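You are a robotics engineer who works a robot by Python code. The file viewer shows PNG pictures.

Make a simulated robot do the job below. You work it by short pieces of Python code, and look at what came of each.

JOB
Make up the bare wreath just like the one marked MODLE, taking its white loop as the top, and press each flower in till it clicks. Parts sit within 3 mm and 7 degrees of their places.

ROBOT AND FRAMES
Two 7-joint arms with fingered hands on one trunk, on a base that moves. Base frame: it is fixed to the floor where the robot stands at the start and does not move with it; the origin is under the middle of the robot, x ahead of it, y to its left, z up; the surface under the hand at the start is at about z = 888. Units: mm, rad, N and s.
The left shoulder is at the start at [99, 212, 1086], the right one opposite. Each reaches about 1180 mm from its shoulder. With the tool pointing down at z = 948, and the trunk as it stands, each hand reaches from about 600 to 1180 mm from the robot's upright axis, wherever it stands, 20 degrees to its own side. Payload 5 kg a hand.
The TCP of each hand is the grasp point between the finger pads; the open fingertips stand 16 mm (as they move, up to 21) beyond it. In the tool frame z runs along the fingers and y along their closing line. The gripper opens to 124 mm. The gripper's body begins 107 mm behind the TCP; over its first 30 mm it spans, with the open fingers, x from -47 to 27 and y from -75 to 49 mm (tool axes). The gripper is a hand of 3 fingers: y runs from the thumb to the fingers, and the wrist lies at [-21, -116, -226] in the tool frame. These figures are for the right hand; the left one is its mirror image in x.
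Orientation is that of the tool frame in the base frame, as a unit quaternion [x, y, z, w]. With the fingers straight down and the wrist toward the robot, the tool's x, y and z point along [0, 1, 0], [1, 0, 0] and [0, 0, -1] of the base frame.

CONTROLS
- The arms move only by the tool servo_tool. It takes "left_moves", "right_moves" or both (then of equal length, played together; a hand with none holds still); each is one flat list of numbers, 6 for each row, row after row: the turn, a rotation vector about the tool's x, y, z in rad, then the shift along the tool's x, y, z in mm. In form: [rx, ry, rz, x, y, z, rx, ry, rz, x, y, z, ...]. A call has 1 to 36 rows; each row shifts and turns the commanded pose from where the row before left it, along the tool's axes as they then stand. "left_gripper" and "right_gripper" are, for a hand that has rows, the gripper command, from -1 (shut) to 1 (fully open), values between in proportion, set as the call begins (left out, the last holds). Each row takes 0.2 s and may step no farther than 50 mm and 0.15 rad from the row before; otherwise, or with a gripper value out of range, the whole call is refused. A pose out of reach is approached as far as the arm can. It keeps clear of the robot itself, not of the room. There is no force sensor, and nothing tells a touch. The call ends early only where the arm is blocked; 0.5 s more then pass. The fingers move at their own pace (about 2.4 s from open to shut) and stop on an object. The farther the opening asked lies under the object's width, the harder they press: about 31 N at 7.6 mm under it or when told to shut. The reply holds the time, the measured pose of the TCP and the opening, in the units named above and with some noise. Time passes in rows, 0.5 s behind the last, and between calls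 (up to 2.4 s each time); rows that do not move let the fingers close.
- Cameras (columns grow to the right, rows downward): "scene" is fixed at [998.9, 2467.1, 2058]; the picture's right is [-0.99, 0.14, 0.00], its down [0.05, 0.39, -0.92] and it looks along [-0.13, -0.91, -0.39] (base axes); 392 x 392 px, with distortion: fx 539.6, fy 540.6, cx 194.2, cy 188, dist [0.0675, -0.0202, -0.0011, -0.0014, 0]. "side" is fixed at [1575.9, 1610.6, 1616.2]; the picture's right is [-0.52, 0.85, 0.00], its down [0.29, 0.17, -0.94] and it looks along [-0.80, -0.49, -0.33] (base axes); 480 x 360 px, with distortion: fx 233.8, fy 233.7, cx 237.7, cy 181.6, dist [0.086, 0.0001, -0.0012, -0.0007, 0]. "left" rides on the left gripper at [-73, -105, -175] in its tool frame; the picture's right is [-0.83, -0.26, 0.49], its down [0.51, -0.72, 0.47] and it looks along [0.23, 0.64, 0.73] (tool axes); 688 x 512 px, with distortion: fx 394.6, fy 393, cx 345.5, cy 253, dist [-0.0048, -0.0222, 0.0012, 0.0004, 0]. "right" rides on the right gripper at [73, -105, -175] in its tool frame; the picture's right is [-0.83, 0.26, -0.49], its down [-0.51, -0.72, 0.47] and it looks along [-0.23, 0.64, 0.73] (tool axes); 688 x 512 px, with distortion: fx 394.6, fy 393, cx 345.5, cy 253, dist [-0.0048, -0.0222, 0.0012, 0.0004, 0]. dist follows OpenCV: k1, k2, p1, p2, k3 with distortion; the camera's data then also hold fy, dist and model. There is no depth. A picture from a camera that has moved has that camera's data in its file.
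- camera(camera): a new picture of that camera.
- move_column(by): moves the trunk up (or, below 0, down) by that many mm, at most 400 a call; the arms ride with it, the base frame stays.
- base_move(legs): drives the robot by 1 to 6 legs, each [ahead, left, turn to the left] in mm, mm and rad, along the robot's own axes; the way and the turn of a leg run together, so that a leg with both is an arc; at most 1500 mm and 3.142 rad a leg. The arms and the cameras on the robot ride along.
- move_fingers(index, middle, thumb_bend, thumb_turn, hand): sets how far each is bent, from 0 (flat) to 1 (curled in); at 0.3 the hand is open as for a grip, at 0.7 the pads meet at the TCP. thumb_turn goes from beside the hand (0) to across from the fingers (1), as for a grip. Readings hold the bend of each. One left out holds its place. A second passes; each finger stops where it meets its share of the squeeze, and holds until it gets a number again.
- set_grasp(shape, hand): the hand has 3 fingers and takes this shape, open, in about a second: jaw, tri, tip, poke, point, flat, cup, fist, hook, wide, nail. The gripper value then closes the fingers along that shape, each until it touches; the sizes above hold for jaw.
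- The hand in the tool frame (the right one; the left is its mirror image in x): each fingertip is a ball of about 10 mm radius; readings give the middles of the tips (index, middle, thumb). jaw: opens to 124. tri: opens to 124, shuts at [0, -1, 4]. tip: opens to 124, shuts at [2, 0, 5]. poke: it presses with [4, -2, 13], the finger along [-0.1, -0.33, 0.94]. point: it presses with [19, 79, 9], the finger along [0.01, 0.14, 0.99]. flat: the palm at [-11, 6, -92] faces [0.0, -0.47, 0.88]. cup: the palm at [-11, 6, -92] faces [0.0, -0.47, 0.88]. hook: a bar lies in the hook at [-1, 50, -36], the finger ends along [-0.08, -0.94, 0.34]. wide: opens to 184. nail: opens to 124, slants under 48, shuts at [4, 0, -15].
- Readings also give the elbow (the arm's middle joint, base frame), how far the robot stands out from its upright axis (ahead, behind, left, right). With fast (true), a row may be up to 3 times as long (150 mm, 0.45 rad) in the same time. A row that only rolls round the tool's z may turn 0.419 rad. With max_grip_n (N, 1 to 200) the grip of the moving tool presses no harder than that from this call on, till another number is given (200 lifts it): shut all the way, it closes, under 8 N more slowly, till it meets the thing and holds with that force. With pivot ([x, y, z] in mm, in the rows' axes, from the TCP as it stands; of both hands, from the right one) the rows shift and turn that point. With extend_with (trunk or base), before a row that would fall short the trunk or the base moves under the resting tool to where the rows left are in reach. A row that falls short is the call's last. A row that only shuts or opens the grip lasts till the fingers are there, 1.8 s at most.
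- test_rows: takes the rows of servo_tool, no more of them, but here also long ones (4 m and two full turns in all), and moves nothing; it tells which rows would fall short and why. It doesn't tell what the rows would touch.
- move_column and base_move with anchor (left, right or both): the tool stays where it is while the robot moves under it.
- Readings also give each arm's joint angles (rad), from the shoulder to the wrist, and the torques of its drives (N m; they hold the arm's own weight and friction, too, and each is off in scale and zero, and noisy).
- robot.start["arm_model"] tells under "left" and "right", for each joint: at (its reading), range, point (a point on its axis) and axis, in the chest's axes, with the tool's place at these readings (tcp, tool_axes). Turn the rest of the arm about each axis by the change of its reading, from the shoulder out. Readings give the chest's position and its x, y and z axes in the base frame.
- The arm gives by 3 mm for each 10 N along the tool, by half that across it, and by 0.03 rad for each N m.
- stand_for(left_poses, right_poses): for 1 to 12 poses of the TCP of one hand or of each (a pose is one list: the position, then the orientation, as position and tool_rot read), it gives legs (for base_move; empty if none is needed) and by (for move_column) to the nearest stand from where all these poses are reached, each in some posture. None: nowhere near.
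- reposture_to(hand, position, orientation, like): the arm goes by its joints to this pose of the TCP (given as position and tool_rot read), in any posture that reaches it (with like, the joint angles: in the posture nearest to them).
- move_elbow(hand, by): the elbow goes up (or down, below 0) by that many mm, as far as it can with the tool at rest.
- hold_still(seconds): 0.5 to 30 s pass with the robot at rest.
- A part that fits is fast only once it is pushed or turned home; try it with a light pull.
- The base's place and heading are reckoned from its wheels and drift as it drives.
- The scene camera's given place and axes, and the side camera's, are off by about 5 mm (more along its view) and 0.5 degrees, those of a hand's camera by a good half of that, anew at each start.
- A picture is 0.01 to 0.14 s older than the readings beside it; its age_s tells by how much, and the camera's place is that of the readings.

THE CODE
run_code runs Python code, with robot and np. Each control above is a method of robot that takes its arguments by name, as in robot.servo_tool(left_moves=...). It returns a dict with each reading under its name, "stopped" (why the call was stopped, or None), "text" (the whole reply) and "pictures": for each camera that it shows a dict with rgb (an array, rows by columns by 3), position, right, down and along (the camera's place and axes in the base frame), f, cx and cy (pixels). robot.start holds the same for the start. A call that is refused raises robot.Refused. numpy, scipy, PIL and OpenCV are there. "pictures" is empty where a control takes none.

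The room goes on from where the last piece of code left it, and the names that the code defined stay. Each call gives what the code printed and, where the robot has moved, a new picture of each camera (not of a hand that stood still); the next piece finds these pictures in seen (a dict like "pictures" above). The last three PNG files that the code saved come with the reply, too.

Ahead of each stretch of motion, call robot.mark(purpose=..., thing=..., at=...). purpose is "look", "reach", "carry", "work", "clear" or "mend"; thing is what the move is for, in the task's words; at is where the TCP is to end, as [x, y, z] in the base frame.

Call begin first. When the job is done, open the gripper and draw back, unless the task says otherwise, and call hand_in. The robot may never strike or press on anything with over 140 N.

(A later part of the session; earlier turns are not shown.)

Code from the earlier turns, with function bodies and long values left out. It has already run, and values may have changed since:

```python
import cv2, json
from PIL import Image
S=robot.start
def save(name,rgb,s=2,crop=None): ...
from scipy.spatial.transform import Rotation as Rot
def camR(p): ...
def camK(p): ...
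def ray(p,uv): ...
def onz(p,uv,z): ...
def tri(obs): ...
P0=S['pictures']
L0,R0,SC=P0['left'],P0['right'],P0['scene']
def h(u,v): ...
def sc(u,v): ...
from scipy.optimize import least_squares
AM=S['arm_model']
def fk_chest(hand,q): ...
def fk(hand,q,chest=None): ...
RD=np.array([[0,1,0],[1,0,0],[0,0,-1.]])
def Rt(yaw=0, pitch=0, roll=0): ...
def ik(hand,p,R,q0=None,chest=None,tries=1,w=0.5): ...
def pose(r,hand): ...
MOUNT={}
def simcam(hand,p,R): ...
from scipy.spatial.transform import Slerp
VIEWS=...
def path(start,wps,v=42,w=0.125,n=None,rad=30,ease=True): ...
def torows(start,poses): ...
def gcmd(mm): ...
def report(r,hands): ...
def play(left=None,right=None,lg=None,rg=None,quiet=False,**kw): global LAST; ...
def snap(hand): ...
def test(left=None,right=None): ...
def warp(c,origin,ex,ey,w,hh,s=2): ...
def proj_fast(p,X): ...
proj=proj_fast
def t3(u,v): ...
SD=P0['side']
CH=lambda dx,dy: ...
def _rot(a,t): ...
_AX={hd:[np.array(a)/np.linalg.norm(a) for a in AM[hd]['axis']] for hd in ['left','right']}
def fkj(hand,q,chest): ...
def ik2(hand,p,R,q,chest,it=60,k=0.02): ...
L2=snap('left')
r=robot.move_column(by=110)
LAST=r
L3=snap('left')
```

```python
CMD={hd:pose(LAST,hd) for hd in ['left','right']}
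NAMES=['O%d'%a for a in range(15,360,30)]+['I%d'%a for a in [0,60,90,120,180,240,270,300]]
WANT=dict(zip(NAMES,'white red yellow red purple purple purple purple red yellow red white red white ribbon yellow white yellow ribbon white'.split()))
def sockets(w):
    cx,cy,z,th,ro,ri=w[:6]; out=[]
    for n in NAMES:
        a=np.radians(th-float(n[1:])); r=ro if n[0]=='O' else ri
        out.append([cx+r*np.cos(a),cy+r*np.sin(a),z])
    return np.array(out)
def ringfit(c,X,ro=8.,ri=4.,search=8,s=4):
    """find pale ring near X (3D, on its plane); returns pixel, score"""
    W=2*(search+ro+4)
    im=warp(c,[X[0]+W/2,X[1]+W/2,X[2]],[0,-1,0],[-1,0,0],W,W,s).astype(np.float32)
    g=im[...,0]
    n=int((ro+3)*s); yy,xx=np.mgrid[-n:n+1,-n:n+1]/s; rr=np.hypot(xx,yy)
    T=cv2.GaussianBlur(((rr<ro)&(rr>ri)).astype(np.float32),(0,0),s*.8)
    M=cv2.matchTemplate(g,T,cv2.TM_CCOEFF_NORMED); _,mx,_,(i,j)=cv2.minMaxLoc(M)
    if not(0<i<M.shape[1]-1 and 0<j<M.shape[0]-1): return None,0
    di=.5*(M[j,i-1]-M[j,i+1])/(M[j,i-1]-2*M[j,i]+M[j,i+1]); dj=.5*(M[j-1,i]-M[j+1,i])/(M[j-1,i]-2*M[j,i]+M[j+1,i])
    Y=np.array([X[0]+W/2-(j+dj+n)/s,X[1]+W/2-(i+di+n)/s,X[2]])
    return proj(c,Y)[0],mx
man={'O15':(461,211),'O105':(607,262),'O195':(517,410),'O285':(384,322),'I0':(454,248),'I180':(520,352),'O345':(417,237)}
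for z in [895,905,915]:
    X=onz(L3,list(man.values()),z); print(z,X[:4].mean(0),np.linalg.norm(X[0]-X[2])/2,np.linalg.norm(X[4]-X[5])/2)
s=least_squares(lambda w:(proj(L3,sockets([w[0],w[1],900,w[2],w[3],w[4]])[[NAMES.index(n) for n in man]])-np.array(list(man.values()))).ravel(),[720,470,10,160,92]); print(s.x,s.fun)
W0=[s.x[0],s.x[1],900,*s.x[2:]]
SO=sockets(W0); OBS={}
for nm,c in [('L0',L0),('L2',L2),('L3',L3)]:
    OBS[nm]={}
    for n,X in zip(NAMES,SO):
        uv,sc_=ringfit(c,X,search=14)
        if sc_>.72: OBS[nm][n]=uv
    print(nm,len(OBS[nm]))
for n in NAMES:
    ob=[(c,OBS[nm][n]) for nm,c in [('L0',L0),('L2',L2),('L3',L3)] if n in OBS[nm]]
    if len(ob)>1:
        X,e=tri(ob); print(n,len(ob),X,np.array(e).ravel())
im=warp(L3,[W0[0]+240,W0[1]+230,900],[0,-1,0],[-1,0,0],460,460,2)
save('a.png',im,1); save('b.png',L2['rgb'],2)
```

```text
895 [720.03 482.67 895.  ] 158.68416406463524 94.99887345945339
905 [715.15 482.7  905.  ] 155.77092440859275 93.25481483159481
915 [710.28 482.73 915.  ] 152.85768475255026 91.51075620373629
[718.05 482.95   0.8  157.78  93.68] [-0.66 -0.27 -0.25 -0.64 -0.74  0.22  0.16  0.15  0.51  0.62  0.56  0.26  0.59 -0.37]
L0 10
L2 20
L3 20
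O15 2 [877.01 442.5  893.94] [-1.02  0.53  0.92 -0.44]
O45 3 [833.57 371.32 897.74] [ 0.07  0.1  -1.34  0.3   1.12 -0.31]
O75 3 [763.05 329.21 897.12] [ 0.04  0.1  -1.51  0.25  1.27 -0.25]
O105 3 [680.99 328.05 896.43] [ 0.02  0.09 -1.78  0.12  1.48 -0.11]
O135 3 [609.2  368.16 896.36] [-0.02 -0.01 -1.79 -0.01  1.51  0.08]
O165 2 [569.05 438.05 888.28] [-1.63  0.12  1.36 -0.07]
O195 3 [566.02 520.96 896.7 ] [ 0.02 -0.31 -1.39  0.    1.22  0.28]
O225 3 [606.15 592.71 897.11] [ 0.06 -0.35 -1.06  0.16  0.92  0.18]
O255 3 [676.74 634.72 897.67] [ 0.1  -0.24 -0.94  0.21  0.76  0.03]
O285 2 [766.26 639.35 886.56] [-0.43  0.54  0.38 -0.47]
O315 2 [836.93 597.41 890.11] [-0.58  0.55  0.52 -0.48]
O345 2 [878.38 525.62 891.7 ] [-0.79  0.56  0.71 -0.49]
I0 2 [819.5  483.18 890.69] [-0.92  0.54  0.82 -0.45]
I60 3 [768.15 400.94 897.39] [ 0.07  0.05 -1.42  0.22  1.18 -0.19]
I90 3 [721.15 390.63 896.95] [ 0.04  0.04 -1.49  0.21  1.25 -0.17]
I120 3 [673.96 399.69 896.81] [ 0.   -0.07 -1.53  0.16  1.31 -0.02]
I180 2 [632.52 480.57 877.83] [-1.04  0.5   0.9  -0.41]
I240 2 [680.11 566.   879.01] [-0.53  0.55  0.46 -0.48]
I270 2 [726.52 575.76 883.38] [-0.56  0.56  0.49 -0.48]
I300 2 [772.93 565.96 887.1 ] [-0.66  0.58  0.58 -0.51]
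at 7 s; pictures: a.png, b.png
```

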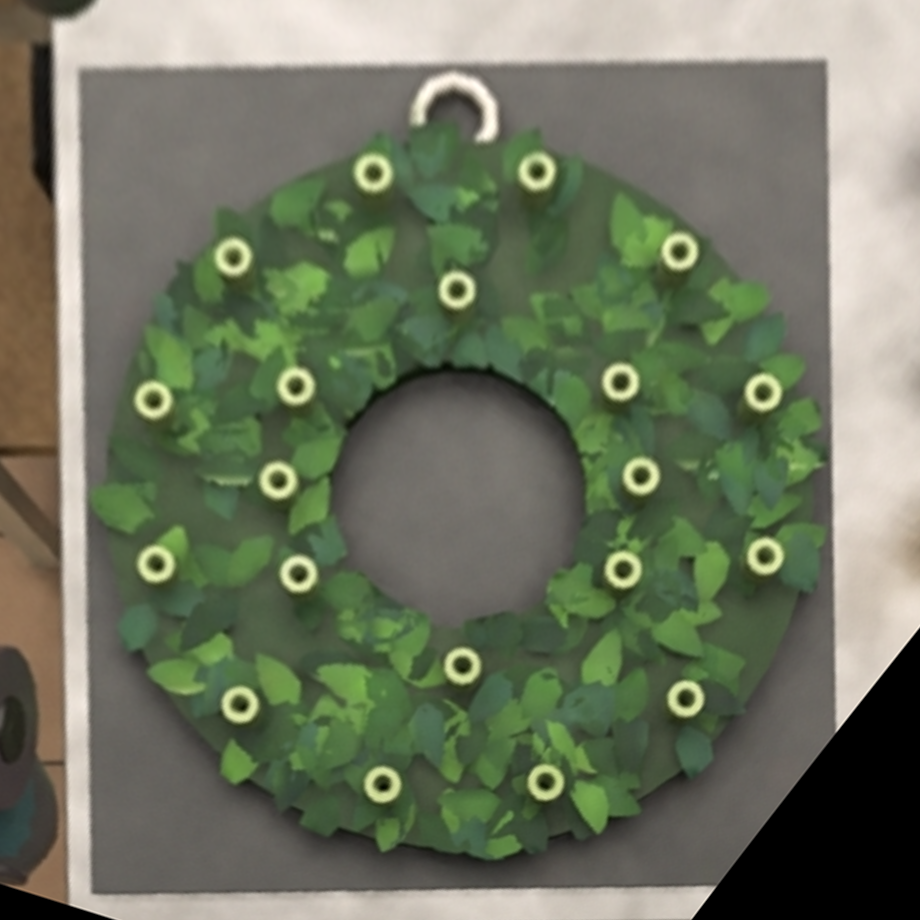

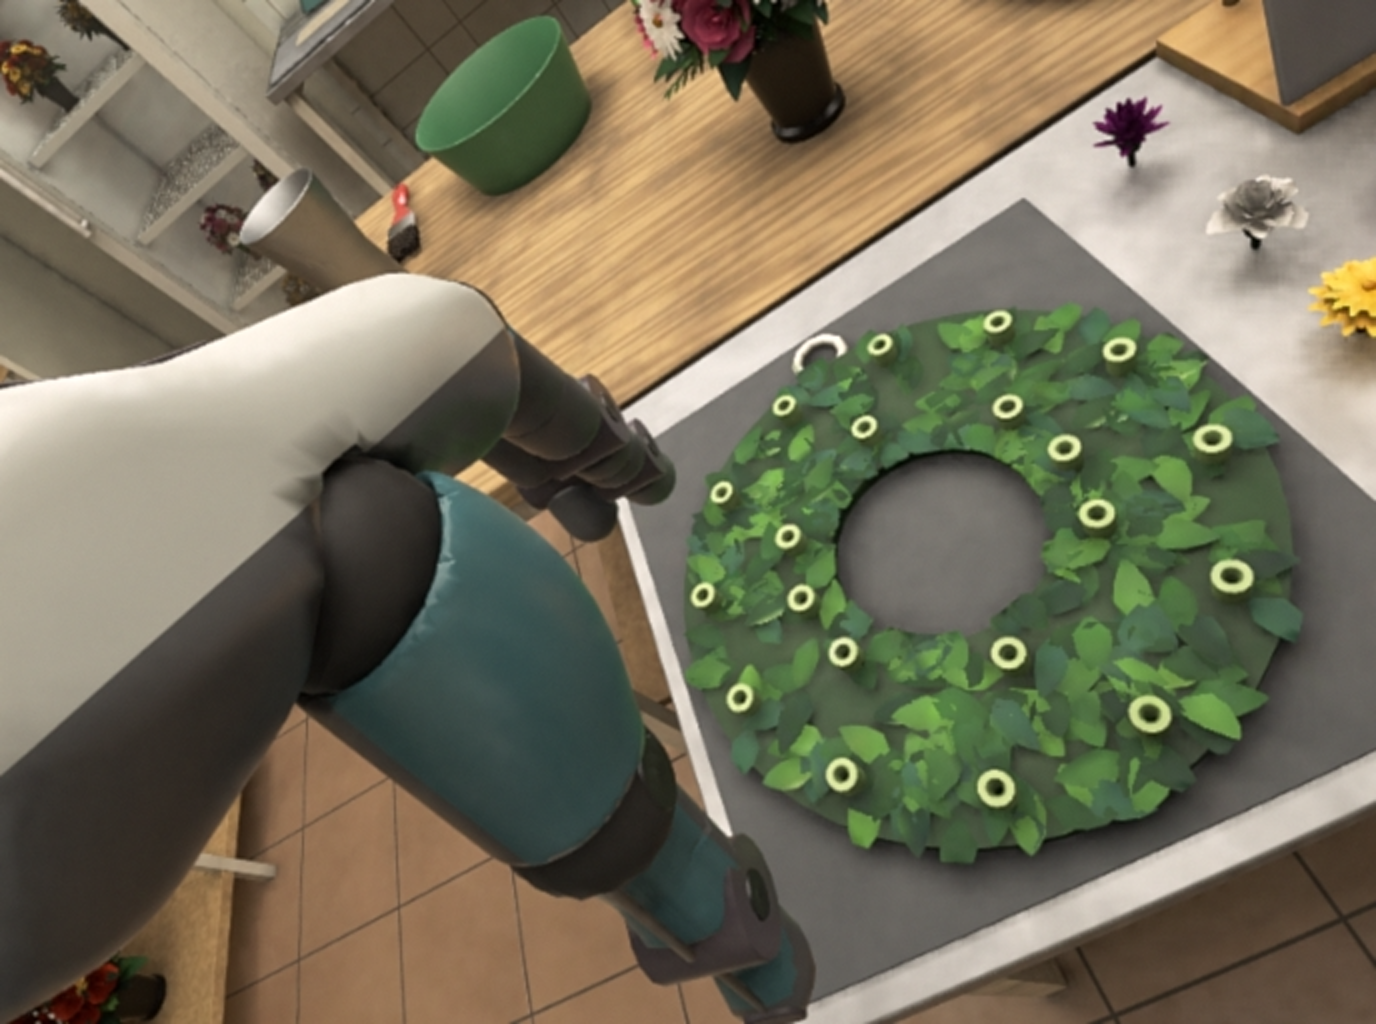

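```python
c=robot.camera(camera='left')['pictures']['left']
print(c['position'],L3['position'],c['age_s'],L3['age_s'],np.abs(c['rgb'].astype(int)-L3['rgb']).mean())
def chest(r=None):
    r=r or LAST; return (np.array(r['chest position']),np.array(r['chest axes']).T)
for v in VIEWS:
    Rr=camR(v)@MOUNT[v['hand']][1].T; print(v['hand'],v['position']-Rr@MOUNT[v['hand']][0]-v['tcp'][0], np.degrees(Rot.from_matrix(Rr@v['tcp'][1].T).as_rotvec()))
for hd in ['left','right']: print(fkj(hd,LAST[hd+'_joint angles'],chest())[0]-pose(LAST,hd)[0])
def camtool(hand,cpos,az,el,roll):
    a,e=np.radians([az,el]); al=np.array([np.cos(a)*np.cos(e),np.sin(a)*np.cos(e),np.sin(e)])
    rt=np.array([np.sin(a),-np.cos(a),0]); dn=np.cross(al,rt)
    Rc=np.stack([rt,dn,al],1)@Rot.from_euler('z',roll,degrees=True).as_matrix()
    R=Rc@MOUNT[hand][1].T; return np.array(cpos)-R@MOUNT[hand][0],R
SO=sockets([720,483,895,.9,159,95])
for cp,az,el,ro in [((600,880,1020),-70,-35,-90),((480,780,1020),-50,-38,-90),((480,790,1010),-25,-22,0),((520,800,1010),-35,-28,-30),((560,830,1010),-45,-30,-45),((420,740,1010),-20,-28,-20)]:
    p,R=camtool('left',cp,az,el,ro); c=simcam('left',p,R); uv=proj(c,SO)
    print(cp,'tcp',p.round(),'z',R[:,2],'y',R[:,1],'u',uv[:,0].min().round(),uv[:,0].max().round(),'v',uv[:,1].min().round(),uv[:,1].max().round())
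    print('   ',ik2('left',p,R,LAST['left_joint angles'],chest(),it=100), np.degrees(Rot.from_matrix(R@RD.T).magnitude()))
```

```text
[ 454.4  484.3 1439.7] [ 454.4  484.3 1439.7] 0.13 0.13 2.927651102228682
left [-0.3  1.3  0. ] [-0.  0.  0.]
right [-1.8 -0.3 -0.4] [-0.  0. -0.]
right [ 0.46 -0.98 -0.11] [-0.06  0.13  0.02]
right [ 0.18 -0.49 -0.17] [0.02 0.01 0.33]
left [ 0.91 -0.44  0.55] [-0.02 -0.07 -0.12]
right [-1.32 -0.55 -0.55] [-0.1   0.17 -0.02]
left [-1.02  0.48  0.17] [ 0.08 -0.01 -0.  ]
[-0.57 -0.37  1.14]
[-0.26  0.85 -0.36]
(600, 880, 1020) tcp [618. 703. 897.] z [-0.14 -0.99 -0.02] y [ 0.81 -0.11 -0.58] u 408.0 510.0 v 120.0 433.0
    (np.float64(0.019315378284596153), array([ 0.52,  1.31, -0.2 ,  1.55,  2.57, -1.08,  0.45]), array([ 114.93,  921.25, 1058.12])) 92.33683648808557
(480, 780, 1020) tcp [553. 625. 888.] z [ 0.2  -0.98 -0.06] y [ 0.77  0.2  -0.6 ] u 407.0 529.0 v 91.0 436.0
    (np.float64(0.02428781679352175), array([ 2.36,  1.77, -2.34,  2.06,  2.75, -0.39,  0.41]), array([  22.59,  934.88, 1146.85])) 96.82492320601905
(480, 790, 1010) tcp [644. 715. 890.] z [ 0.25 -0.66 -0.71] y [ 0.89 -0.13  0.43] u 370.0 766.0 v 190.0 315.0
    (np.float64(43.15566423705895), array([ 2.71,  1.65, -2.56,  1.79,  2.86, -0.47, -1.14]), array([  84.44,  939.1 , 1153.42])) 47.70100717989821
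(520, 800, 1010) tcp [647. 686. 876.] z [ 0.09 -0.87 -0.49] y [0.99 0.02 0.14] u 363.0 686.0 v 181.0 438.0
    (np.float64(0.024441142835740042), array([ 0.29,  1.28,  0.01,  1.72,  2.55, -0.64, -0.33]), array([  83.42,  919.28, 1047.43])) 60.97945001269091
(560, 830, 1010) tcp [658. 690. 876.] z [-0.03 -0.94 -0.35] y [ 1.   -0.02 -0.04] u 378.0 630.0 v 173.0 475.0
    (np.float64(0.0067117220908246115), array([ 0.48,  1.11, -0.  ,  1.6 ,  2.32, -0.92, -0.  ]), array([106.7 , 890.06, 975.65])) 69.34483898811655
(420, 740, 1010) tcp [573. 670. 874.] z [ 0.27 -0.76 -0.59] y [0.96 0.17 0.22] u 350.0 683.0 v 165.0 353.0
    (np.float64(0.025760389042664453), array([ 2.62,  1.87, -2.49,  2.05,  2.59, -0.26, -0.46]), array([  -8.72,  924.12, 1103.89])) 54.287833467214604
at 7 s; pictures: none, as the robot has not moved
```

```python
def simpath(hand,poses,q=None,k=0.02):
    q=LAST[hand+'_joint angles'] if q is None else q; out=[]
    for p,R in poses:
        e,q,el=ik2(hand,p,R,q,chest(),it=12,k=k); out.append((e,q,el))
    return out
print('handle',[onz(SD,[(271,165)],z) for z in [1150,1200]])
hull=np.array([[x,y,z] for x in (-31,37) for y in (-65,55) for z in (-100,-20)]+[[x,y,15] for x in (-20,27) for y in (-22,22)])
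for cp,az,el,ro in [((700,900,1030),-85,-35,-90),((700,890,1030),-73,-31,-50),((660,880,1030),-68,-30,-50),((660,890,1035),-73,-33,-70),((620,880,1035),-65,-32,-60)]:
    p,R=camtool('left',cp,az,el,ro); c=simcam('left',p,R); uv=proj(c,SO); H=hull@R.T+p
    print(cp,'tcp',p.round(),'z',R[:,2],'y',R[:,1],'u',uv[:,0].min().round(),uv[:,0].max().round(),'v',uv[:,1].min().round(),uv[:,1].max().round(),'hull min',H.min(0).round(),proj(c,[[630,-100,950],[558,200,950]]).round().ravel())
    o=simpath('left',path(CMD['left'],[(p,R)]))
    print('   ',len(o),max(x[0] for x in o),o[-1][1:], 'elbow ymax',max(x[2][1] for x in o))
print(onz(L3,[(329,256),(421,510)],856))
```

```text
handle [array([[   9.54,  945.33, 1150.  ]]), array([[ 177.53, 1016.68, 1200.  ]])]
(700, 900, 1030) tcp [672. 724. 907.] z [-0.39 -0.92 -0.02] y [ 0.75 -0.31 -0.58] u 399.0 503.0 v 114.0 427.0 hull min [611. 699. 845.] [576. 325. 557. 384.]
    15 0.023835587604158603 (array([ 1.21,  1.17, -0.76,  1.17,  2.51, -1.47,  0.38]), array([ 233.65,  891.24, 1040.67])) elbow ymax 932.9242490095405
(700, 890, 1030) tcp [718. 721. 895.] z [-0.45 -0.83 -0.31] y [ 0.89 -0.44 -0.1 ] u 359.0 570.0 v 155.0 428.0 hull min [668. 692. 861.] [600. 258. 625. 320.]
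    12 0.020370808417603126 (array([ 1.28,  0.99, -0.62,  0.98,  2.36, -1.57, -0.18]), array([ 293.73,  848.88, 1002.11])) elbow ymax 932.1708828100212
(660, 880, 1030) tcp [694. 711. 898.] z [-0.38 -0.88 -0.3 ] y [ 0.93 -0.37 -0.09] u 347.0 561.0 v 154.0 433.0 hull min [640. 684. 864.] [607. 281. 627. 339.]
    12 0.020267280083710558 (array([ 1.13,  1.09, -0.58,  1.18,  2.46, -1.39, -0.15]), array([ 239.46,  877.01, 1009.24])) elbow ymax 935.8499659990493
(660, 890, 1035) tcp [671. 717. 905.] z [-0.36 -0.92 -0.15] y [ 0.89 -0.29 -0.35] u 373.0 514.0 v 134.0 439.0 hull min [610. 691. 855.] [592. 323. 590. 381.]
    13 0.02182462991369613 (array([ 1.1 ,  1.19, -0.67,  1.26,  2.55, -1.34,  0.12]), array([ 211.3 ,  897.65, 1038.29])) elbow ymax 936.3877109369175
(620, 880, 1035) tcp [658. 713. 903.] z [-0.29 -0.93 -0.23] y [ 0.94 -0.24 -0.22] u 363.0 533.0 v 142.0 435.0 hull min [596. 688. 860.] [614. 326. 618. 380.]
    13 0.02130971632804965 (array([ 1.05,  1.29, -0.72,  1.37,  2.68, -1.17, -0.07]), array([ 181.93,  913.98, 1067.11])) elbow ymax 938.9301782507173
[[977.84 706.73 856.  ]
 [511.5  694.6  856.  ]]
at 7 s; pictures: none, as the robot has not moved
```

```python
OBSP=camtool('left',(700,915,1045),-77,-33,-60); print(OBSP)
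Rm=Slerp([0,1],Rot.from_matrix([CMD['left'][1],OBSP[1]]))(.5).as_matrix()
lw=(np.array([770,680,1100.]),Rm)
pl=path(CMD['left'],[lw]); o=simpath('left',pl+path(lw,[OBSP])); print(np.array([x[2] for x in o]).round().T)
rw=(np.array([635,20,1100.]),Rt(0,0))
pr=path(CMD['right'],[rw]); o=simpath('right',pr); print(o[-1])
n=max(len(pl),len(pr)); pl=path(CMD['left'],[lw],n=n); pr=path(CMD['right'],[rw],n=n)
print(test(pl,pr))
robot.mark(purpose='reach',thing='red rose on the board',at=rw[0].tolist())
r=play(pl,pr,lg=-0.9,rg=gcmd(84)); print(r['left_elbow'],r['right_elbow'],r['right_fingertips'],r['chest position'])
R4=snap('right'); L4=snap('left')
```

```text
(array([701.35, 745.64, 909.75]), array([[-0.1 ,  0.87, -0.48],
       [ 0.32, -0.42, -0.85],
       [-0.94, -0.24, -0.24]]))
[[ 293.  269.  256.  252.  256.  266.  282.  296.  303.  295.  283.  277.  275.  277.  282.  285.]
 [ 891.  903.  908.  909.  907.  903.  895.  888.  884.  887.  890.  890.  885.  877.  867.  860.]
 [1194. 1191. 1185. 1178. 1170. 1161. 1150. 1143. 1140. 1132. 1115. 1097. 1075. 1050. 1029. 1017.]]
(np.float64(0.0030765643492236183), array([ 2.14,  1.12, -1.26,  2.26, -1.92,  1.54, -2.04]), array([ 320.16, -378.98, 1206.65]))
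every row is in reach
left fingertips at the last pose, as now bent (base frame): [[836.0, 657.0, 1091.0], [837.0, 677.0, 1076.0], [699.0, 691.0, 1115.0]]
right fingertips at the last pose, as now bent (base frame): [[705.0, 28.0, 1096.0], [706.0, 3.0, 1095.0], [562.0, 19.0, 1098.0]]
left pos [ 768.2  679.7 1102.9] err [-1.8 -0.3  2.9] roterr [-0.1  -0.38 -0.  ] gap 9.0 q [1.6, 1.05, -0.57, 1.4, 1.72, -1.52, 0.35]
right pos [ 633.6   20.4 1098.5] err [-1.4  0.4 -1.5] roterr [ 0.08 -0.24  0.  ] gap 83.0 q [1.82, 1.04, -0.89, 2.26, -2.01, 1.7, -2.1]
t 8.9 stopped None
[319.3, 865.3, 1098.7] [343.3, -360.9, 1140.2] [[8.2, 50.3, 5.4], [-14.8, 52.2, 5.9], [-0.4, -53.0, 2.5]] [62.2, 248.5, 1203.0]
at 9 s; pictures: scene, right, left, side
```

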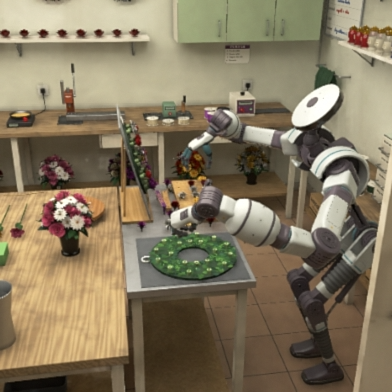

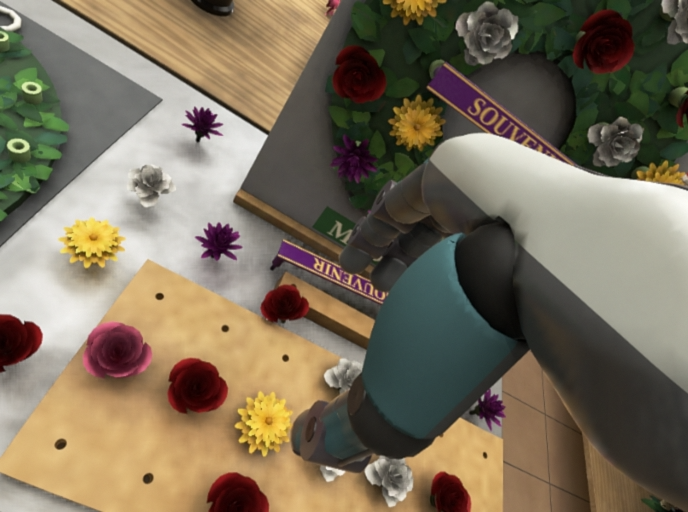

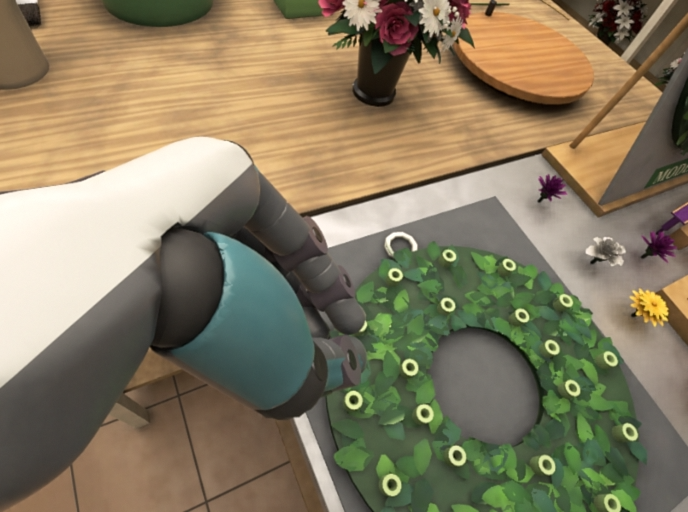

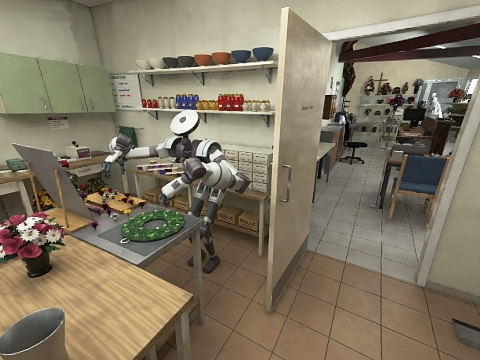

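```python
def holes(b):
    x0,y0,z,th,px,py=b; R=Rot.from_euler('z',th,degrees=True).as_matrix()
    return np.array([np.array([x0,y0,z])+R@np.array([(1-i)*px,(3-j)*py,0]) for i in range(3) for j in range(7)])
HN=['H%d%d'%(i,j) for i in range(3) for j in range(7)]   # i: 0 far..2 near ; j: 0 left..6 right
EMPTY=set('H00 H01 H02 H04 H05 H06 H16 H20 H21 H23'.split())
def dotfit(c,X,r=4.,search=8,s=4):
    W=2*(search+r+4)
    im=warp(c,[X[0]+W/2,X[1]+W/2,X[2]],[0,-1,0],[-1,0,0],W,W,s).astype(np.float32); g=im[...,0]
    n=int((r+3.5)*s); yy,xx=np.mgrid[-n:n+1,-n:n+1]/s; rr=np.hypot(xx,yy)
    T=cv2.GaussianBlur((rr>r).astype(np.float32),(0,0),s*.8)
    M=cv2.matchTemplate(g,T,cv2.TM_CCOEFF_NORMED); _,mx,_,(i,j)=cv2.minMaxLoc(M)
    if not(0<i<M.shape[1]-1 and 0<j<M.shape[0]-1): return None,0
    di=.5*(M[j,i-1]-M[j,i+1])/(M[j,i-1]-2*M[j,i]+M[j,i+1]); dj=.5*(M[j-1,i]-M[j+1,i])/(M[j-1,i]-2*M[j,i]+M[j+1,i])
    return proj(c,np.array([X[0]+W/2-(j+dj+n)/s,X[1]+W/2-(i+di+n)/s,X[2]]))[0],mx
PAR=dict(w=np.array([720,483,895,.9,159,95,91.5]),b=np.array([630,-76,884,.7,71,71.]),left=np.zeros(6),right=np.zeros(6),old=np.zeros(3))
def sockets(w):
    out=[]
    for n in NAMES:
        a=np.radians(w[3]-float(n[1:])); r=w[4] if n[0]=='O' else (w[6] if n in('I90','I270') else w[5])
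        out.append([w[0]+r*np.cos(a),w[1]+r*np.sin(a),w[2]])
    return np.array(out)
def world(P): return dict(zip(NAMES+HN,np.vstack([sockets(P['w']),holes(P['b'])])))
FILLED=set()
def inside(c,X,m=12):
    uv=proj(c,X)[0]; return m<uv[0]<688-m and m<uv[1]<512-m and (X-c['position'])@c['along']>80
def detect(v,search=9,cam=None):
    c=cam or v; Wd=world(PAR); ob={}
    for n,X in Wd.items():
        if not inside(c,X): continue
        d=X-c['position']; el=-d[2]/np.linalg.norm(d)
        if n[0]=='H':
            if n not in EMPTY or el<.4: continue
            uv,q=dotfit(c,X,search=search)
            if q>.88: ob[n]=uv
        elif n not in FILLED and el>.35:
            uv,q=ringfit(c,X,ro=9.1,ri=4.3,search=search)
            if q>.8: ob[n]=uv
    v['obs']=ob; return ob
def adj(v,d,old=None):
    """camera corrected by d (cam-frame shift mm, rot deg)"""
    R=camR(v); p=v['position']+R@d[:3]; R=R@Rot.from_rotvec(np.radians(d[3:])).as_matrix()
    if old is not None:
        Z=Rot.from_euler('z',old[2],degrees=True).as_matrix(); p=Z@p+[old[0],old[1],0]; R=Z@R
    return dict(v,position=p,right=R[:,0],down=R[:,1],along=R[:,2])
def base_view(v):
    # average the two pose readings (camera's own and TCP's)
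    t,Rm=MOUNT[v['hand']]; p,R=v['tcp']; Rc=Rot.from_matrix([camR(v),R@Rm]).mean().as_matrix()
    return dict(v,position=.5*(v['position']+p+R@t),right=Rc[:,0],down=Rc[:,1],along=Rc[:,2])
def BA(views,verbose=True):
    views=[v for v in views if len(v.get('obs',{}))>=2]; bv=[base_view(v) for v in views]
    keys=['w','b','left','right','old']; sz=np.cumsum([0]+[len(PAR[k]) for k in keys]); N=sz[-1]
    un=lambda x:{k:x[sz[i]:sz[i+1]] for i,k in enumerate(keys)}
    def cams(x):
        P=un(x); return [adj(v,P[v['hand']]+x[N+6*i:N+6*i+6],P['old'] if v.get('old') else None) for i,v in enumerate(bv)]
    def f(x):
        P=un(x); Wd=world(P); r=[]
        for c in cams(x):
            r.append(((proj(c,np.array([Wd[n] for n in c['obs']]))-np.array(list(c['obs'].values())))/.25).ravel())
        r.append((x[N:].reshape(-1,6)/[.6,.6,.6,.09,.09,.09]).ravel())
        for hd in('left','right'): r.append(P[hd]/[2.5,2.5,2.5,.3,.3,.3])
        r.append(P['old']/[4,4,.4]); return np.concatenate(r)
    x0=np.r_[np.concatenate([PAR[k] for k in keys]),np.zeros(6*len(views))]
    s=least_squares(f,x0,loss='soft_l1',f_scale=2,x_scale='jac')
    PAR.update({k:a.copy() for k,a in un(s.x).items()}); Wd=world(PAR)
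    sd=un(np.sqrt(np.diag(np.linalg.inv(s.jac.T@s.jac))))
    for i,(v,c) in enumerate(zip(views,cams(s.x))):
        v['fit']=c; e=proj(c,np.array([Wd[n] for n in c['obs']]))-np.array(list(c['obs'].values()))
        if verbose: print(v.get('id'),v['hand'],len(e),'rms %.2f'%np.sqrt((e**2).mean()),s.x[N+6*i:N+6*i+6])
    for k in keys: print(k,PAR[k],'+-',sd[k])
for i,v in enumerate(VIEWS):
    v['id']=i; v['old']=i<3; detect(v)
BA(VIEWS)
```

```text
0 left 14 rms 0.04 [ 0.17  0.09  0.16 -0.01  0.02  0.04]
1 right 6 rms 0.06 [-0.12  0.03  0.14  0.01 -0.02 -0.02]
4 left 20 rms 0.04 [-0.23 -0.15  0.85  0.04 -0.04 -0.01]
6 left 20 rms 0.05 [ 0.14  0.02 -0.91  0.03  0.07  0.04]
7 right 7 rms 0.06 [ 0.1  -0.06 -0.17 -0.01  0.01  0.01]
8 left 16 rms 0.06 [ 0.04  0.03 -0.11 -0.1  -0.03 -0.1 ]
w [718.69 479.54 892.2    1.05 159.52  94.74  91.74] +- [1.92 1.3  1.4  0.15 0.52 0.31 0.32]
b [629.07 -76.05 888.33   1.07  69.91  69.85] +- [2.14 2.13 1.97 0.16 0.32 0.32]
left [ 2.14 -0.06  0.25 -0.33  0.15 -0.27] +- [1.47 1.88 1.71 0.08 0.1  0.13]
right [-0.32 -0.64 -0.54 -0.08 -0.18 -0.06] +- [1.93 1.73 1.58 0.19 0.15 0.13]
old [ 1.2  -0.23 -0.04] +- [1.06 1.39 0.08]
at 9 s; pictures: none, as the robot has not moved
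```

```python
def BA(views,verbose=True):
    views=[v for v in views if len(v.get('obs',{}))>=2]; bv=[base_view(v) for v in views]
    keys=['w','b','left','right','old']; sz=np.cumsum([0]+[len(PAR[k]) for k in keys]); N=sz[-1]
    un=lambda x:{k:x[sz[i]:sz[i+1]] for i,k in enumerate(keys)}
    def cams(x):
        P=un(x); return [adj(v,P[v['hand']]+x[N+6*i:N+6*i+6],P['old'] if v.get('old') else None) for i,v in enumerate(bv)]
    def f(x):
        P=un(x); Wd=world(P); r=[]
        for c in cams(x):
            r.append(((proj(c,np.array([Wd[n] for n in c['obs']]))-np.array(list(c['obs'].values())))/.12).ravel())
        r.append((x[N:].reshape(-1,6)/[.7,.7,.7,.09,.09,.09]).ravel())
        for hd in('left','right'): r.append(P[hd]/[2.5,2.5,2.5,.3,.3,.3])
        r.append(P['old']/[4,4,.4]); r.append((P['b'][4:]-70)/.05); r.append([(P['w'][4]-160)/.1]); return np.concatenate(r)
    x0=np.r_[np.concatenate([PAR[k] for k in keys]),np.zeros(6*len(views))]
    s=least_squares(f,x0,loss='soft_l1',f_scale=2,x_scale='jac',max_nfev=40)
    PAR.update({k:a.copy() for k,a in un(s.x).items()}); Wd=world(PAR)
    sd=un(np.sqrt(np.diag(np.linalg.inv(s.jac.T@s.jac))))
    for i,(v,c) in enumerate(zip(views,cams(s.x))):
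        v['fit']=c; e=proj(c,np.array([Wd[n] for n in c['obs']]))-np.array(list(c['obs'].values()))
        if verbose: print(v.get('id'),v['hand'],len(e),'rms %.2f'%np.sqrt((e**2).mean()),s.x[N+6*i:N+6*i+6])
    for k in keys: print(k,PAR[k],'+-',sd[k])
BA(VIEWS,False)
def cam(v): return v['fit'] if 'fit' in v else adj(base_view(v),PAR[v['hand']],PAR['old'] if v.get('old') else None)
def side(c,X,half=40,s=5,z0=-10,z1=60,grid=True):
    """picture on the upright plane through X facing the camera; ticks each 10 mm"""
    X=np.array(X,float); d=X-c['position']; d[2]=0; d/=np.linalg.norm(d); ex=np.array([d[1],-d[0],0])
    im=warp(c,X-ex*half+[0,0,z1],ex,[0,0,-1],2*half,z1-z0,s).copy()
    if grid:
        for z in range(int(np.ceil(z0/10))*10,z1+1,10):
            y=int((z1-z)*s); cv2.line(im,(0,y),(12,y),(0,255,255),1); cv2.putText(im,str(z),(14,y+4),0,.4,(0,255,255),1)
            cv2.line(im,(half*s-3,y),(half*s+3,y),(0,255,255),1)
    return im
def top(c,X,half=40,s=5,circ=(25,)):
    X=np.array(X,float); im=warp(c,X+[half,half,0],[0,-1,0],[-1,0,0],2*half,2*half,s).copy()
    cv2.drawMarker(im,(half*s,half*s),(0,255,255),cv2.MARKER_CROSS,10,1)
    for r_ in circ: cv2.circle(im,(half*s,half*s),int(r_*s),(0,255,255),1)
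    return im
def sheet(ims,n,name):
    H=max(i.shape[0] for i in ims);W=max(i.shape[1] for i in ims)
    ims=[np.pad(i,((0,H-i.shape[0]),(0,W-i.shape[1]),(0,0))) for i in ims]
    while len(ims)%n: ims.append(np.zeros_like(ims[0]))
    Image.fromarray(np.vstack([np.hstack(ims[k:k+n]) for k in range(0,len(ims),n)])).save(name)
WD=world(PAR); V=VIEWS
print(tri([(cam(V[1]),h(41,648)),(cam(V[7]),(265.5,420))]),WD['H12'],WD['H11'])
sheet([top(cam(V[i]),WD[n]+[0,0,z],s=4) for i,n in [(0,'H11'),(7,'H11'),(7,'H12')] for z in (15,25,35)],3,'a.png')
X,e=tri([(cam(V[4]),h(1256,247)),(cam(V[8]),(591,264))]); print(X,e)
X2,e=tri([(cam(V[4]),h(1133,165)),(cam(V[8]),(538,202)),(cam(V[7]),(197,140))]); print(X2,e)
sheet([side(cam(V[i]),x) for x in (X,X2) for i in (4,8,7)],3,'b.png')
```

```text
w [718.17 479.9  891.82   1.15 159.98  95.02  92.  ] +- [1.84 1.3  1.23 0.12 0.1  0.07 0.08]
b [629.12 -77.08 888.31   1.16  70.02  69.98] +- [2.01 1.28 1.26 0.12 0.04 0.04]
left [ 2.07  0.3  -1.21 -0.37  0.09 -0.34] +- [1.2  1.81 1.38 0.07 0.08 0.11]
right [ 1.03 -1.01 -0.81 -0.13 -0.3  -0.14] +- [1.53 1.59 1.46 0.14 0.12 0.11]
old [ 1.6  -1.05 -0.03] +- [1.02 1.05 0.08]
(array([628.46,  -5.62, 907.87]), [array([-0.21,  0.31]), array([ 0.14, -0.35])]) [627.71  -7.11 888.31] [626.3   62.85 888.31]
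[800.13 211.04 860.61] [array([-0.07,  0.71]), array([ 0.25, -0.54])]
[925.03 215.4  860.55] [array([-0.59, -0.01]), array([ 0.3, -0.4]), array([-0.28,  0.76])]
at 9 s; pictures: a.png, b.png
```

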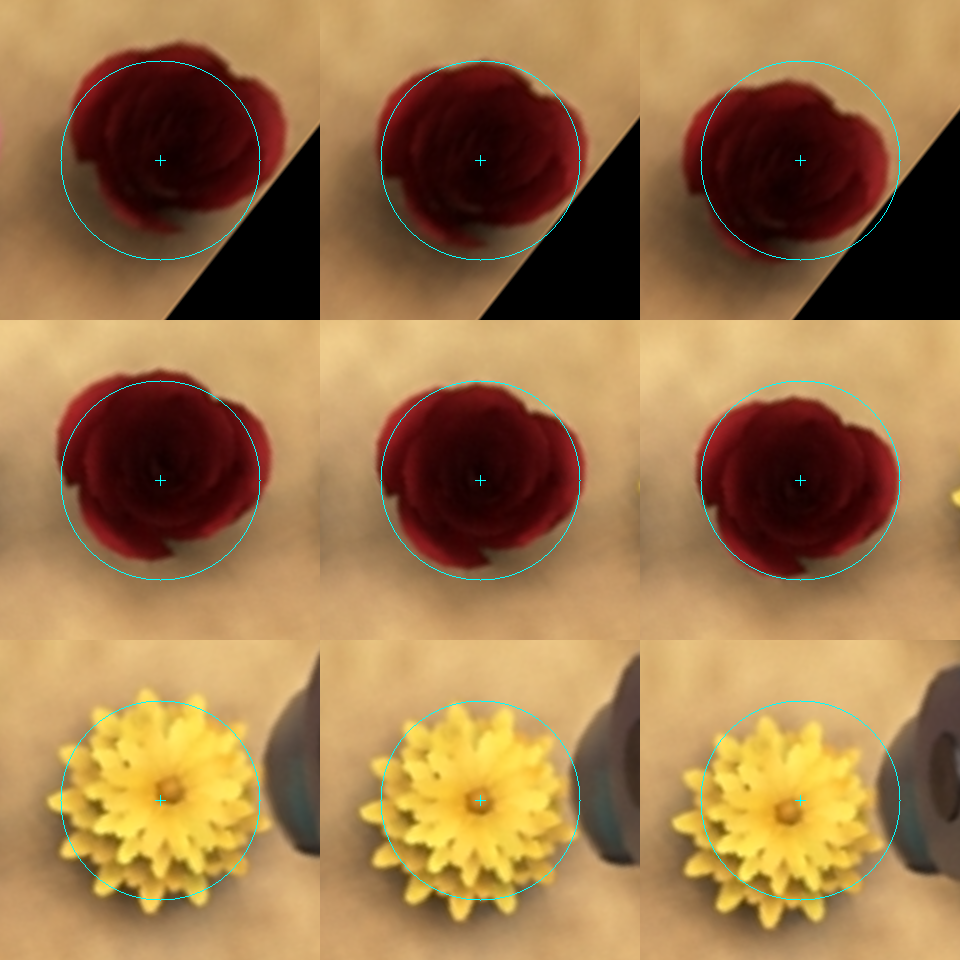

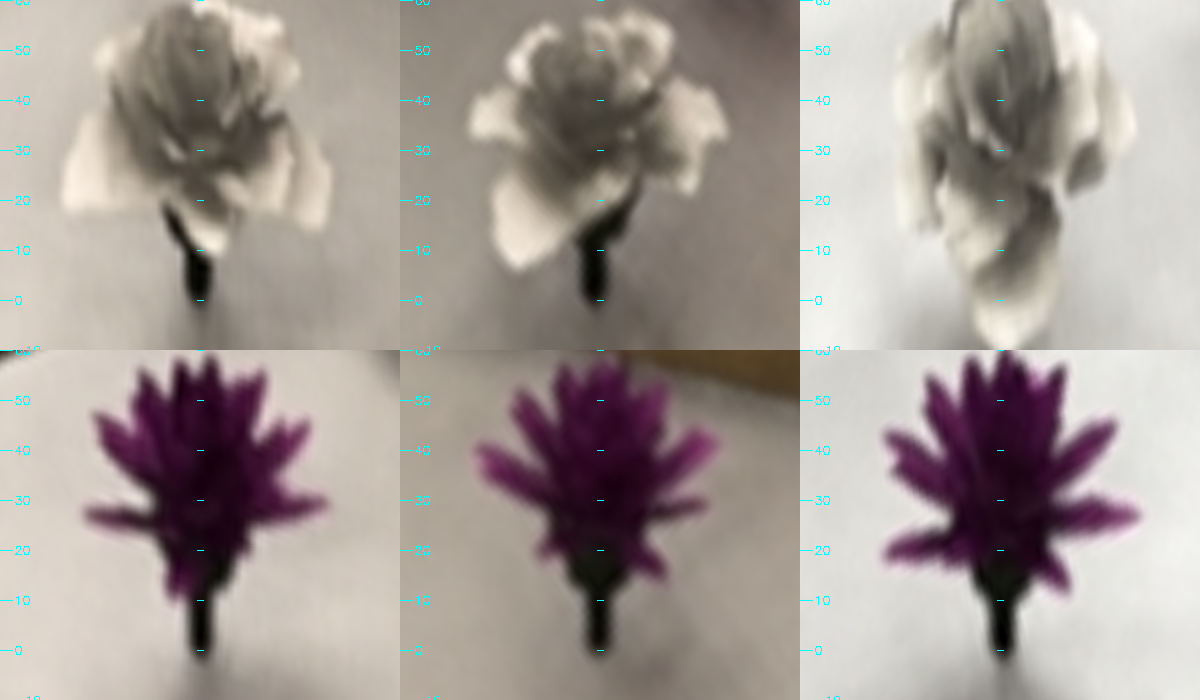

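```python
tg=(WD['H11']+[1,1.5,85],Rt(0,0))
pl=path(CMD['left'],[OBSP],v=36); pr=path(CMD['right'],[tg],n=len(pl))
print(test(pl,pr))
robot.mark(purpose='reach',thing='red rose on the board',at=tg[0].tolist())
r=play(pl,pr); print(r['left_elbow'],r['right_elbow'],r['right_fingertips'],r['chest position'])
R5=snap('right'); L5=snap('left')
for v in (R5,L5): print(detect(v,cam=cam(v)).keys())
BA(VIEWS); WD=world(PAR)
save('a.png',L5['rgb'],4,(344,100,688,460))
```

```text
every row is in reach
left fingertips at the last pose, as now bent (base frame): [[709.0, 735.0, 916.0], [708.0, 741.0, 894.0], [690.0, 748.0, 915.0]]
right fingertips at the last pose, as now bent (base frame): [[677.0, 71.0, 969.0], [678.0, 48.0, 969.0], [573.0, 63.0, 971.0]]
left pos [701.3 745.9 912.9] err [-0.05  0.26  3.15] roterr [-0.01 -0.37  0.27] gap 6.3 q [1.23, 0.97, -0.46, 0.97, 2.25, -1.67, 0.0]
right pos [625.4  65.  974.7] err [-1.9   0.65  1.39] roterr [ 0.08 -0.24  0.  ] gap 83.0 q [1.64, 1.0, -1.02, 2.34, -2.26, 1.61, -1.99]
t 11.1 stopped None
[287.9, 847.1, 991.6] [343.7, -352.6, 1080.7] [[8.2, 50.3, 5.4], [-14.8, 52.2, 5.9], [-0.4, -53.0, 2.5]] [62.4, 248.4, 1200.6]
dict_keys(['O75', 'H00', 'H01', 'H04', 'H05', 'H20', 'H21'])
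dict_keys(['O195', 'O225', 'O255', 'O285', 'O315', 'I240', 'I270', 'I300'])
0 left 14 rms 0.03 [ 0.47  0.19  0.27 -0.01  0.01  0.06]
1 right 6 rms 0.06 [-0.15 -0.14  0.05 -0.   -0.03 -0.03]
4 left 20 rms 0.04 [-0.44  0.16  0.85  0.03 -0.01 -0.04]
6 left 20 rms 0.04 [ 0.22  0.14 -1.51  0.02  0.05  0.04]
7 right 7 rms 0.05 [ 0.1  -0.18 -0.32 -0.02 -0.   -0.  ]
8 left 16 rms 0.05 [-0.15 -0.93  0.21 -0.22 -0.02 -0.11]
9 right 7 rms 0.06 [0.09 0.36 0.2  0.01 0.02 0.04]
10 left 8 rms 0.04 [ 0.06  0.27 -0.19  0.08 -0.01  0.03]
w [719.18 479.04 891.66   0.92 159.97  95.01  91.99] +- [1.71 0.94 0.75 0.08 0.09 0.07 0.08]
b [628.04 -77.56 887.91   0.95  70.02  69.98] +- [1.83 0.95 0.8  0.08 0.04 0.04]
left [ 1.91 -0.4  -0.28 -0.25  0.19 -0.16] +- [0.72 1.73 0.99 0.05 0.06 0.07]
right [ 0.61  0.3  -0.87 -0.16 -0.14  0.05] +- [1.3  1.3  1.23 0.1  0.08 0.08]
old [ 0.59 -1.05 -0.01] +- [0.88 1.   0.07]
at 11 s; pictures: scene, right, left, side, a.png
```

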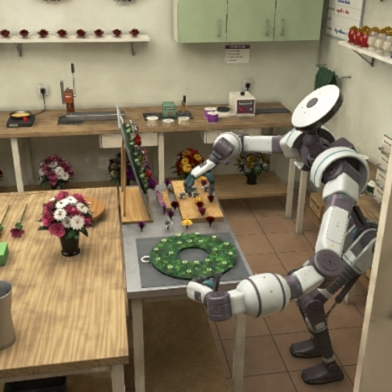

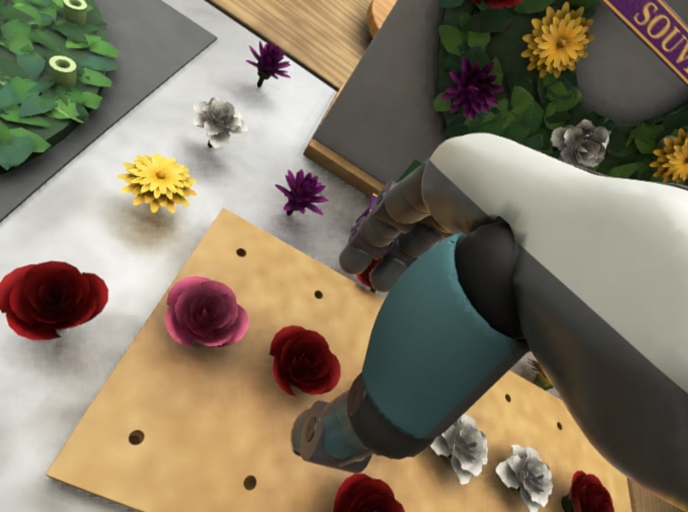

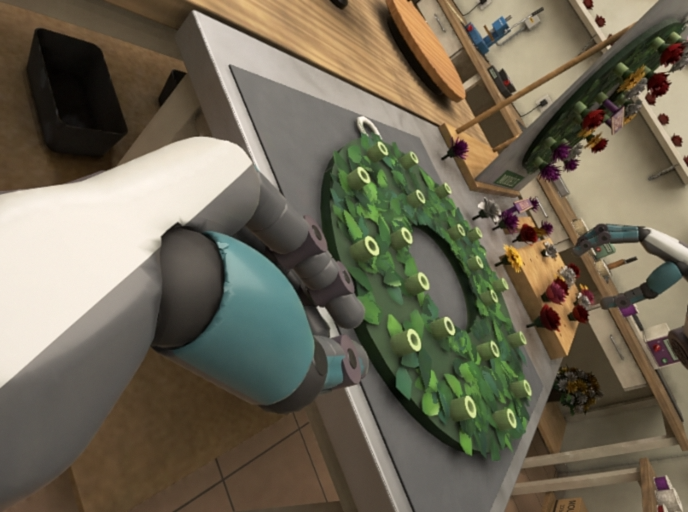

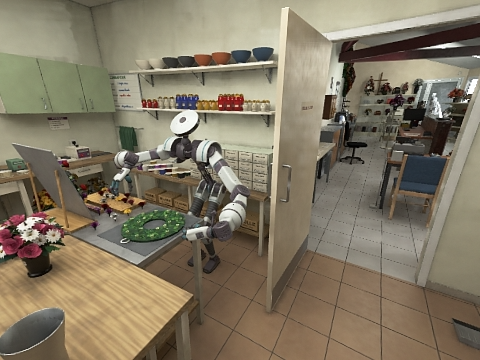

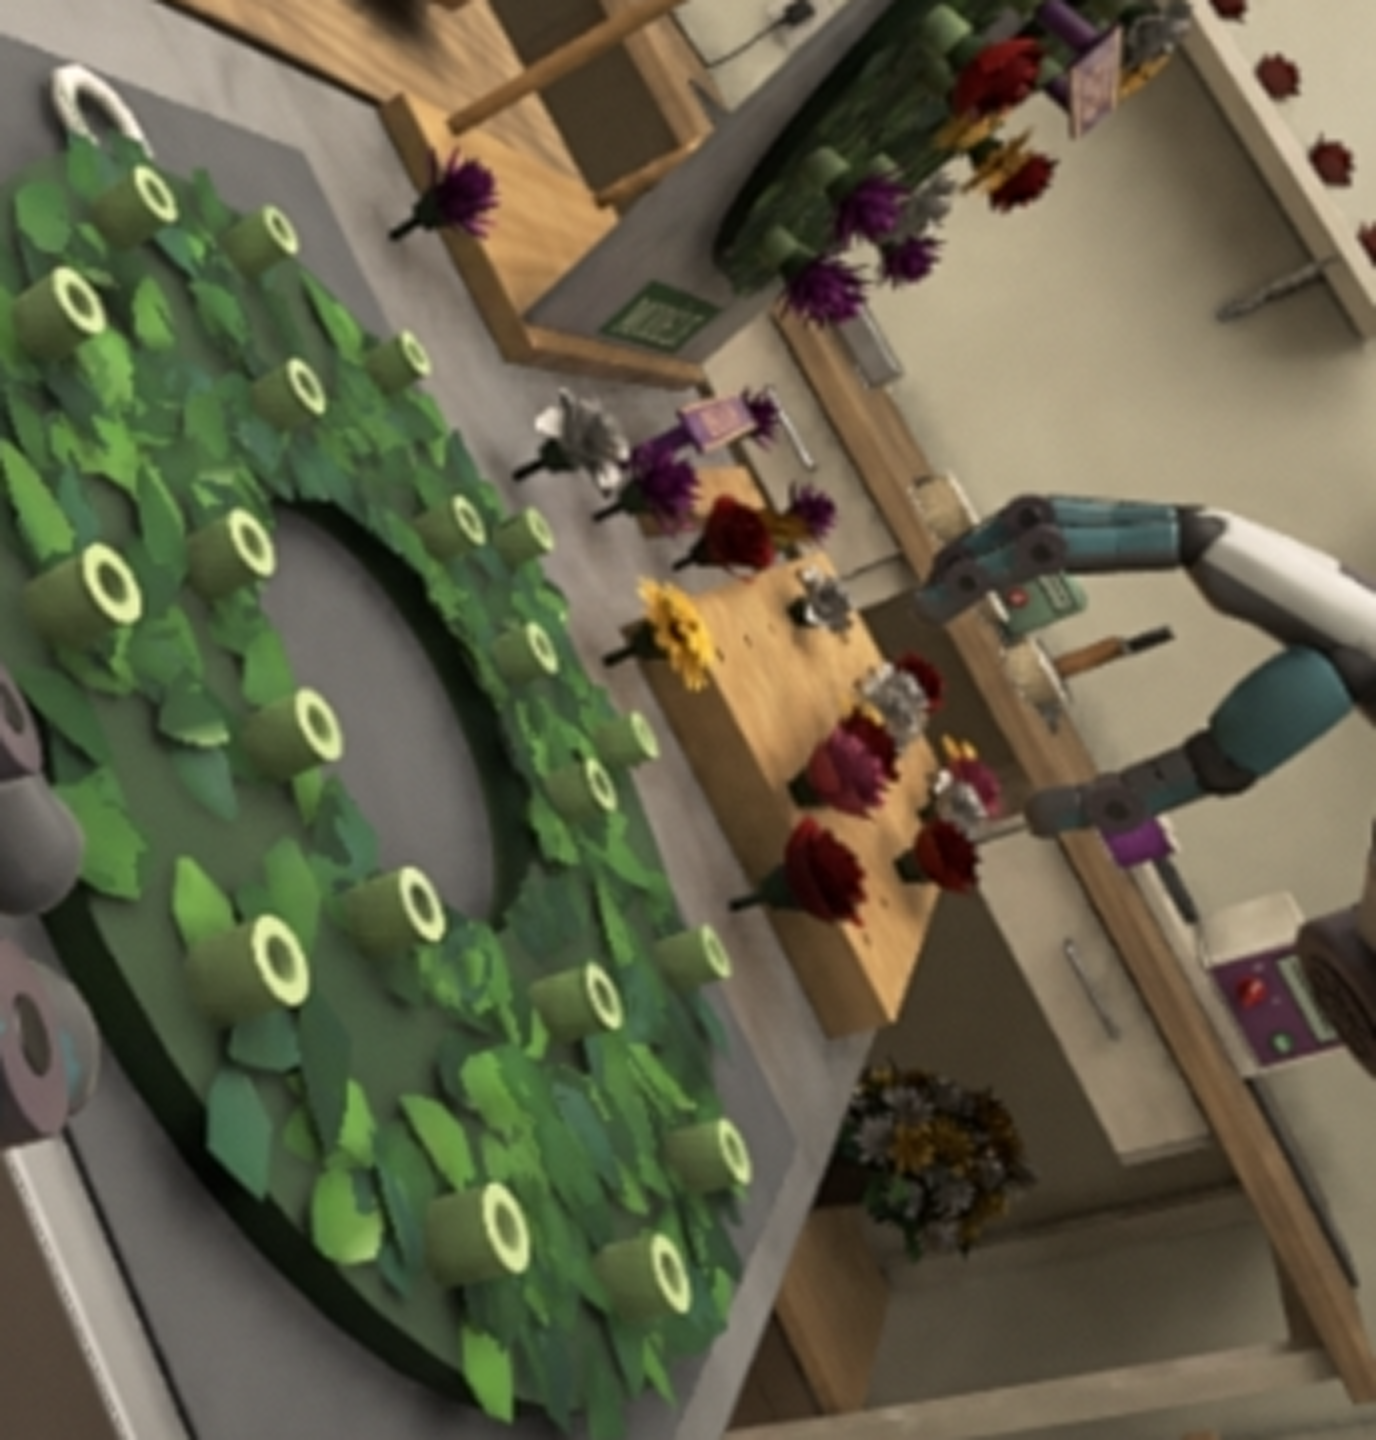

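```python
def snapn(hand,n=4,keep=True):
    c=snap(hand); acc=c['rgb'].astype(np.float32)
    for _ in range(n-1): acc+=robot.camera(camera=hand)['pictures'][hand]['rgb']
    c['rgb']=np.clip(acc/n+.5,0,255).astype(np.uint8)
    if not keep: VIEWS.pop()
    return c
L5['rgb']=snapn('left',6,False)['rgb']
def t4(u,v): return (344+(u+.5)/4-.5,100+(v+.5)/4-.5)
c=cam(L5)
LOOSE={}
for n,a,others in [('purpleA',(392,238),[(V[4],h(1133,165)),(R5,(259,86))]),('whiteT',(515,478),[(V[4],h(1256,247)),(R5,(209,146))]),('purpleB',(595,520),[(R5,(288,214))]),('redT2',(675,569),[]),('yellowT',(606,662),[]),('redT',(731,908),[])]:
    X=onz(c,t4(*a),860)[0]; print(n,X, tri([(c,t4(*a))]+[(cam(v),u) for v,u in others]) if others else ''); LOOSE[n]=X
ims=[side(c,X,s=5) for X in LOOSE.values()]
ims+=[side(c,WD['H22'],s=5),side(c,WD['H10'],s=5),side(c,WD['O255'],s=5,z0=-35,z1=35)]
sheet(ims,3,'a.png')
p,R=pose(LAST,'right'); tips=np.array(LAST['right_fingertips'])@R.T+p; print(tips)
im=side(c,p,half=90,s=5,z0=-80,z1=110); 
for t in tips:
    X=p.copy(); d=X-c['position']; d[2]=0; d/=np.linalg.norm(d); ex=np.array([d[1],-d[0],0])
    rr=t-c['position']; Y=c['position']+rr*((X-c['position'])@d)/(rr@d)
    cv2.circle(im,(int(((Y-X)@ex+90)*5),int((110-(Y-X)[2])*5)),50,(255,255,0),1)
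Image.fromarray(im).save('b.png')
sheet([top(cam(R5),WD['H11']+[0,0,z],s=5) for z in (18,24,30)],3,'c.png')
```

```text
purpleA [925.23 211.81 860.  ] (array([925.02, 212.71, 860.22]), [array([-0.03, -0.03]), array([ 0.05, -0.36]), array([-0.38,  0.23])])
whiteT [801.   208.03 860.  ] (array([800.7, 209.5, 860.5]), [array([0.07, 0.01]), array([-0.13,  0.24]), array([ 0.29, -0.04])])
purpleB [778.12 113.19 860.  ] (array([778.27, 113.52, 860.25]), [array([ 0.04, -0.12]), array([-0.15,  0.21])])
redT2 [745.98   3.99 860.  ] 
yellowT [711.03 209.62 860.  ] 
redT [596.61 206.33 860.  ] 
[[675.72  73.21 969.53]
 [677.62  50.21 969.  ]
 [572.41  64.6  971.97]]
at 11 s; pictures: a.png, b.png, c.png
```

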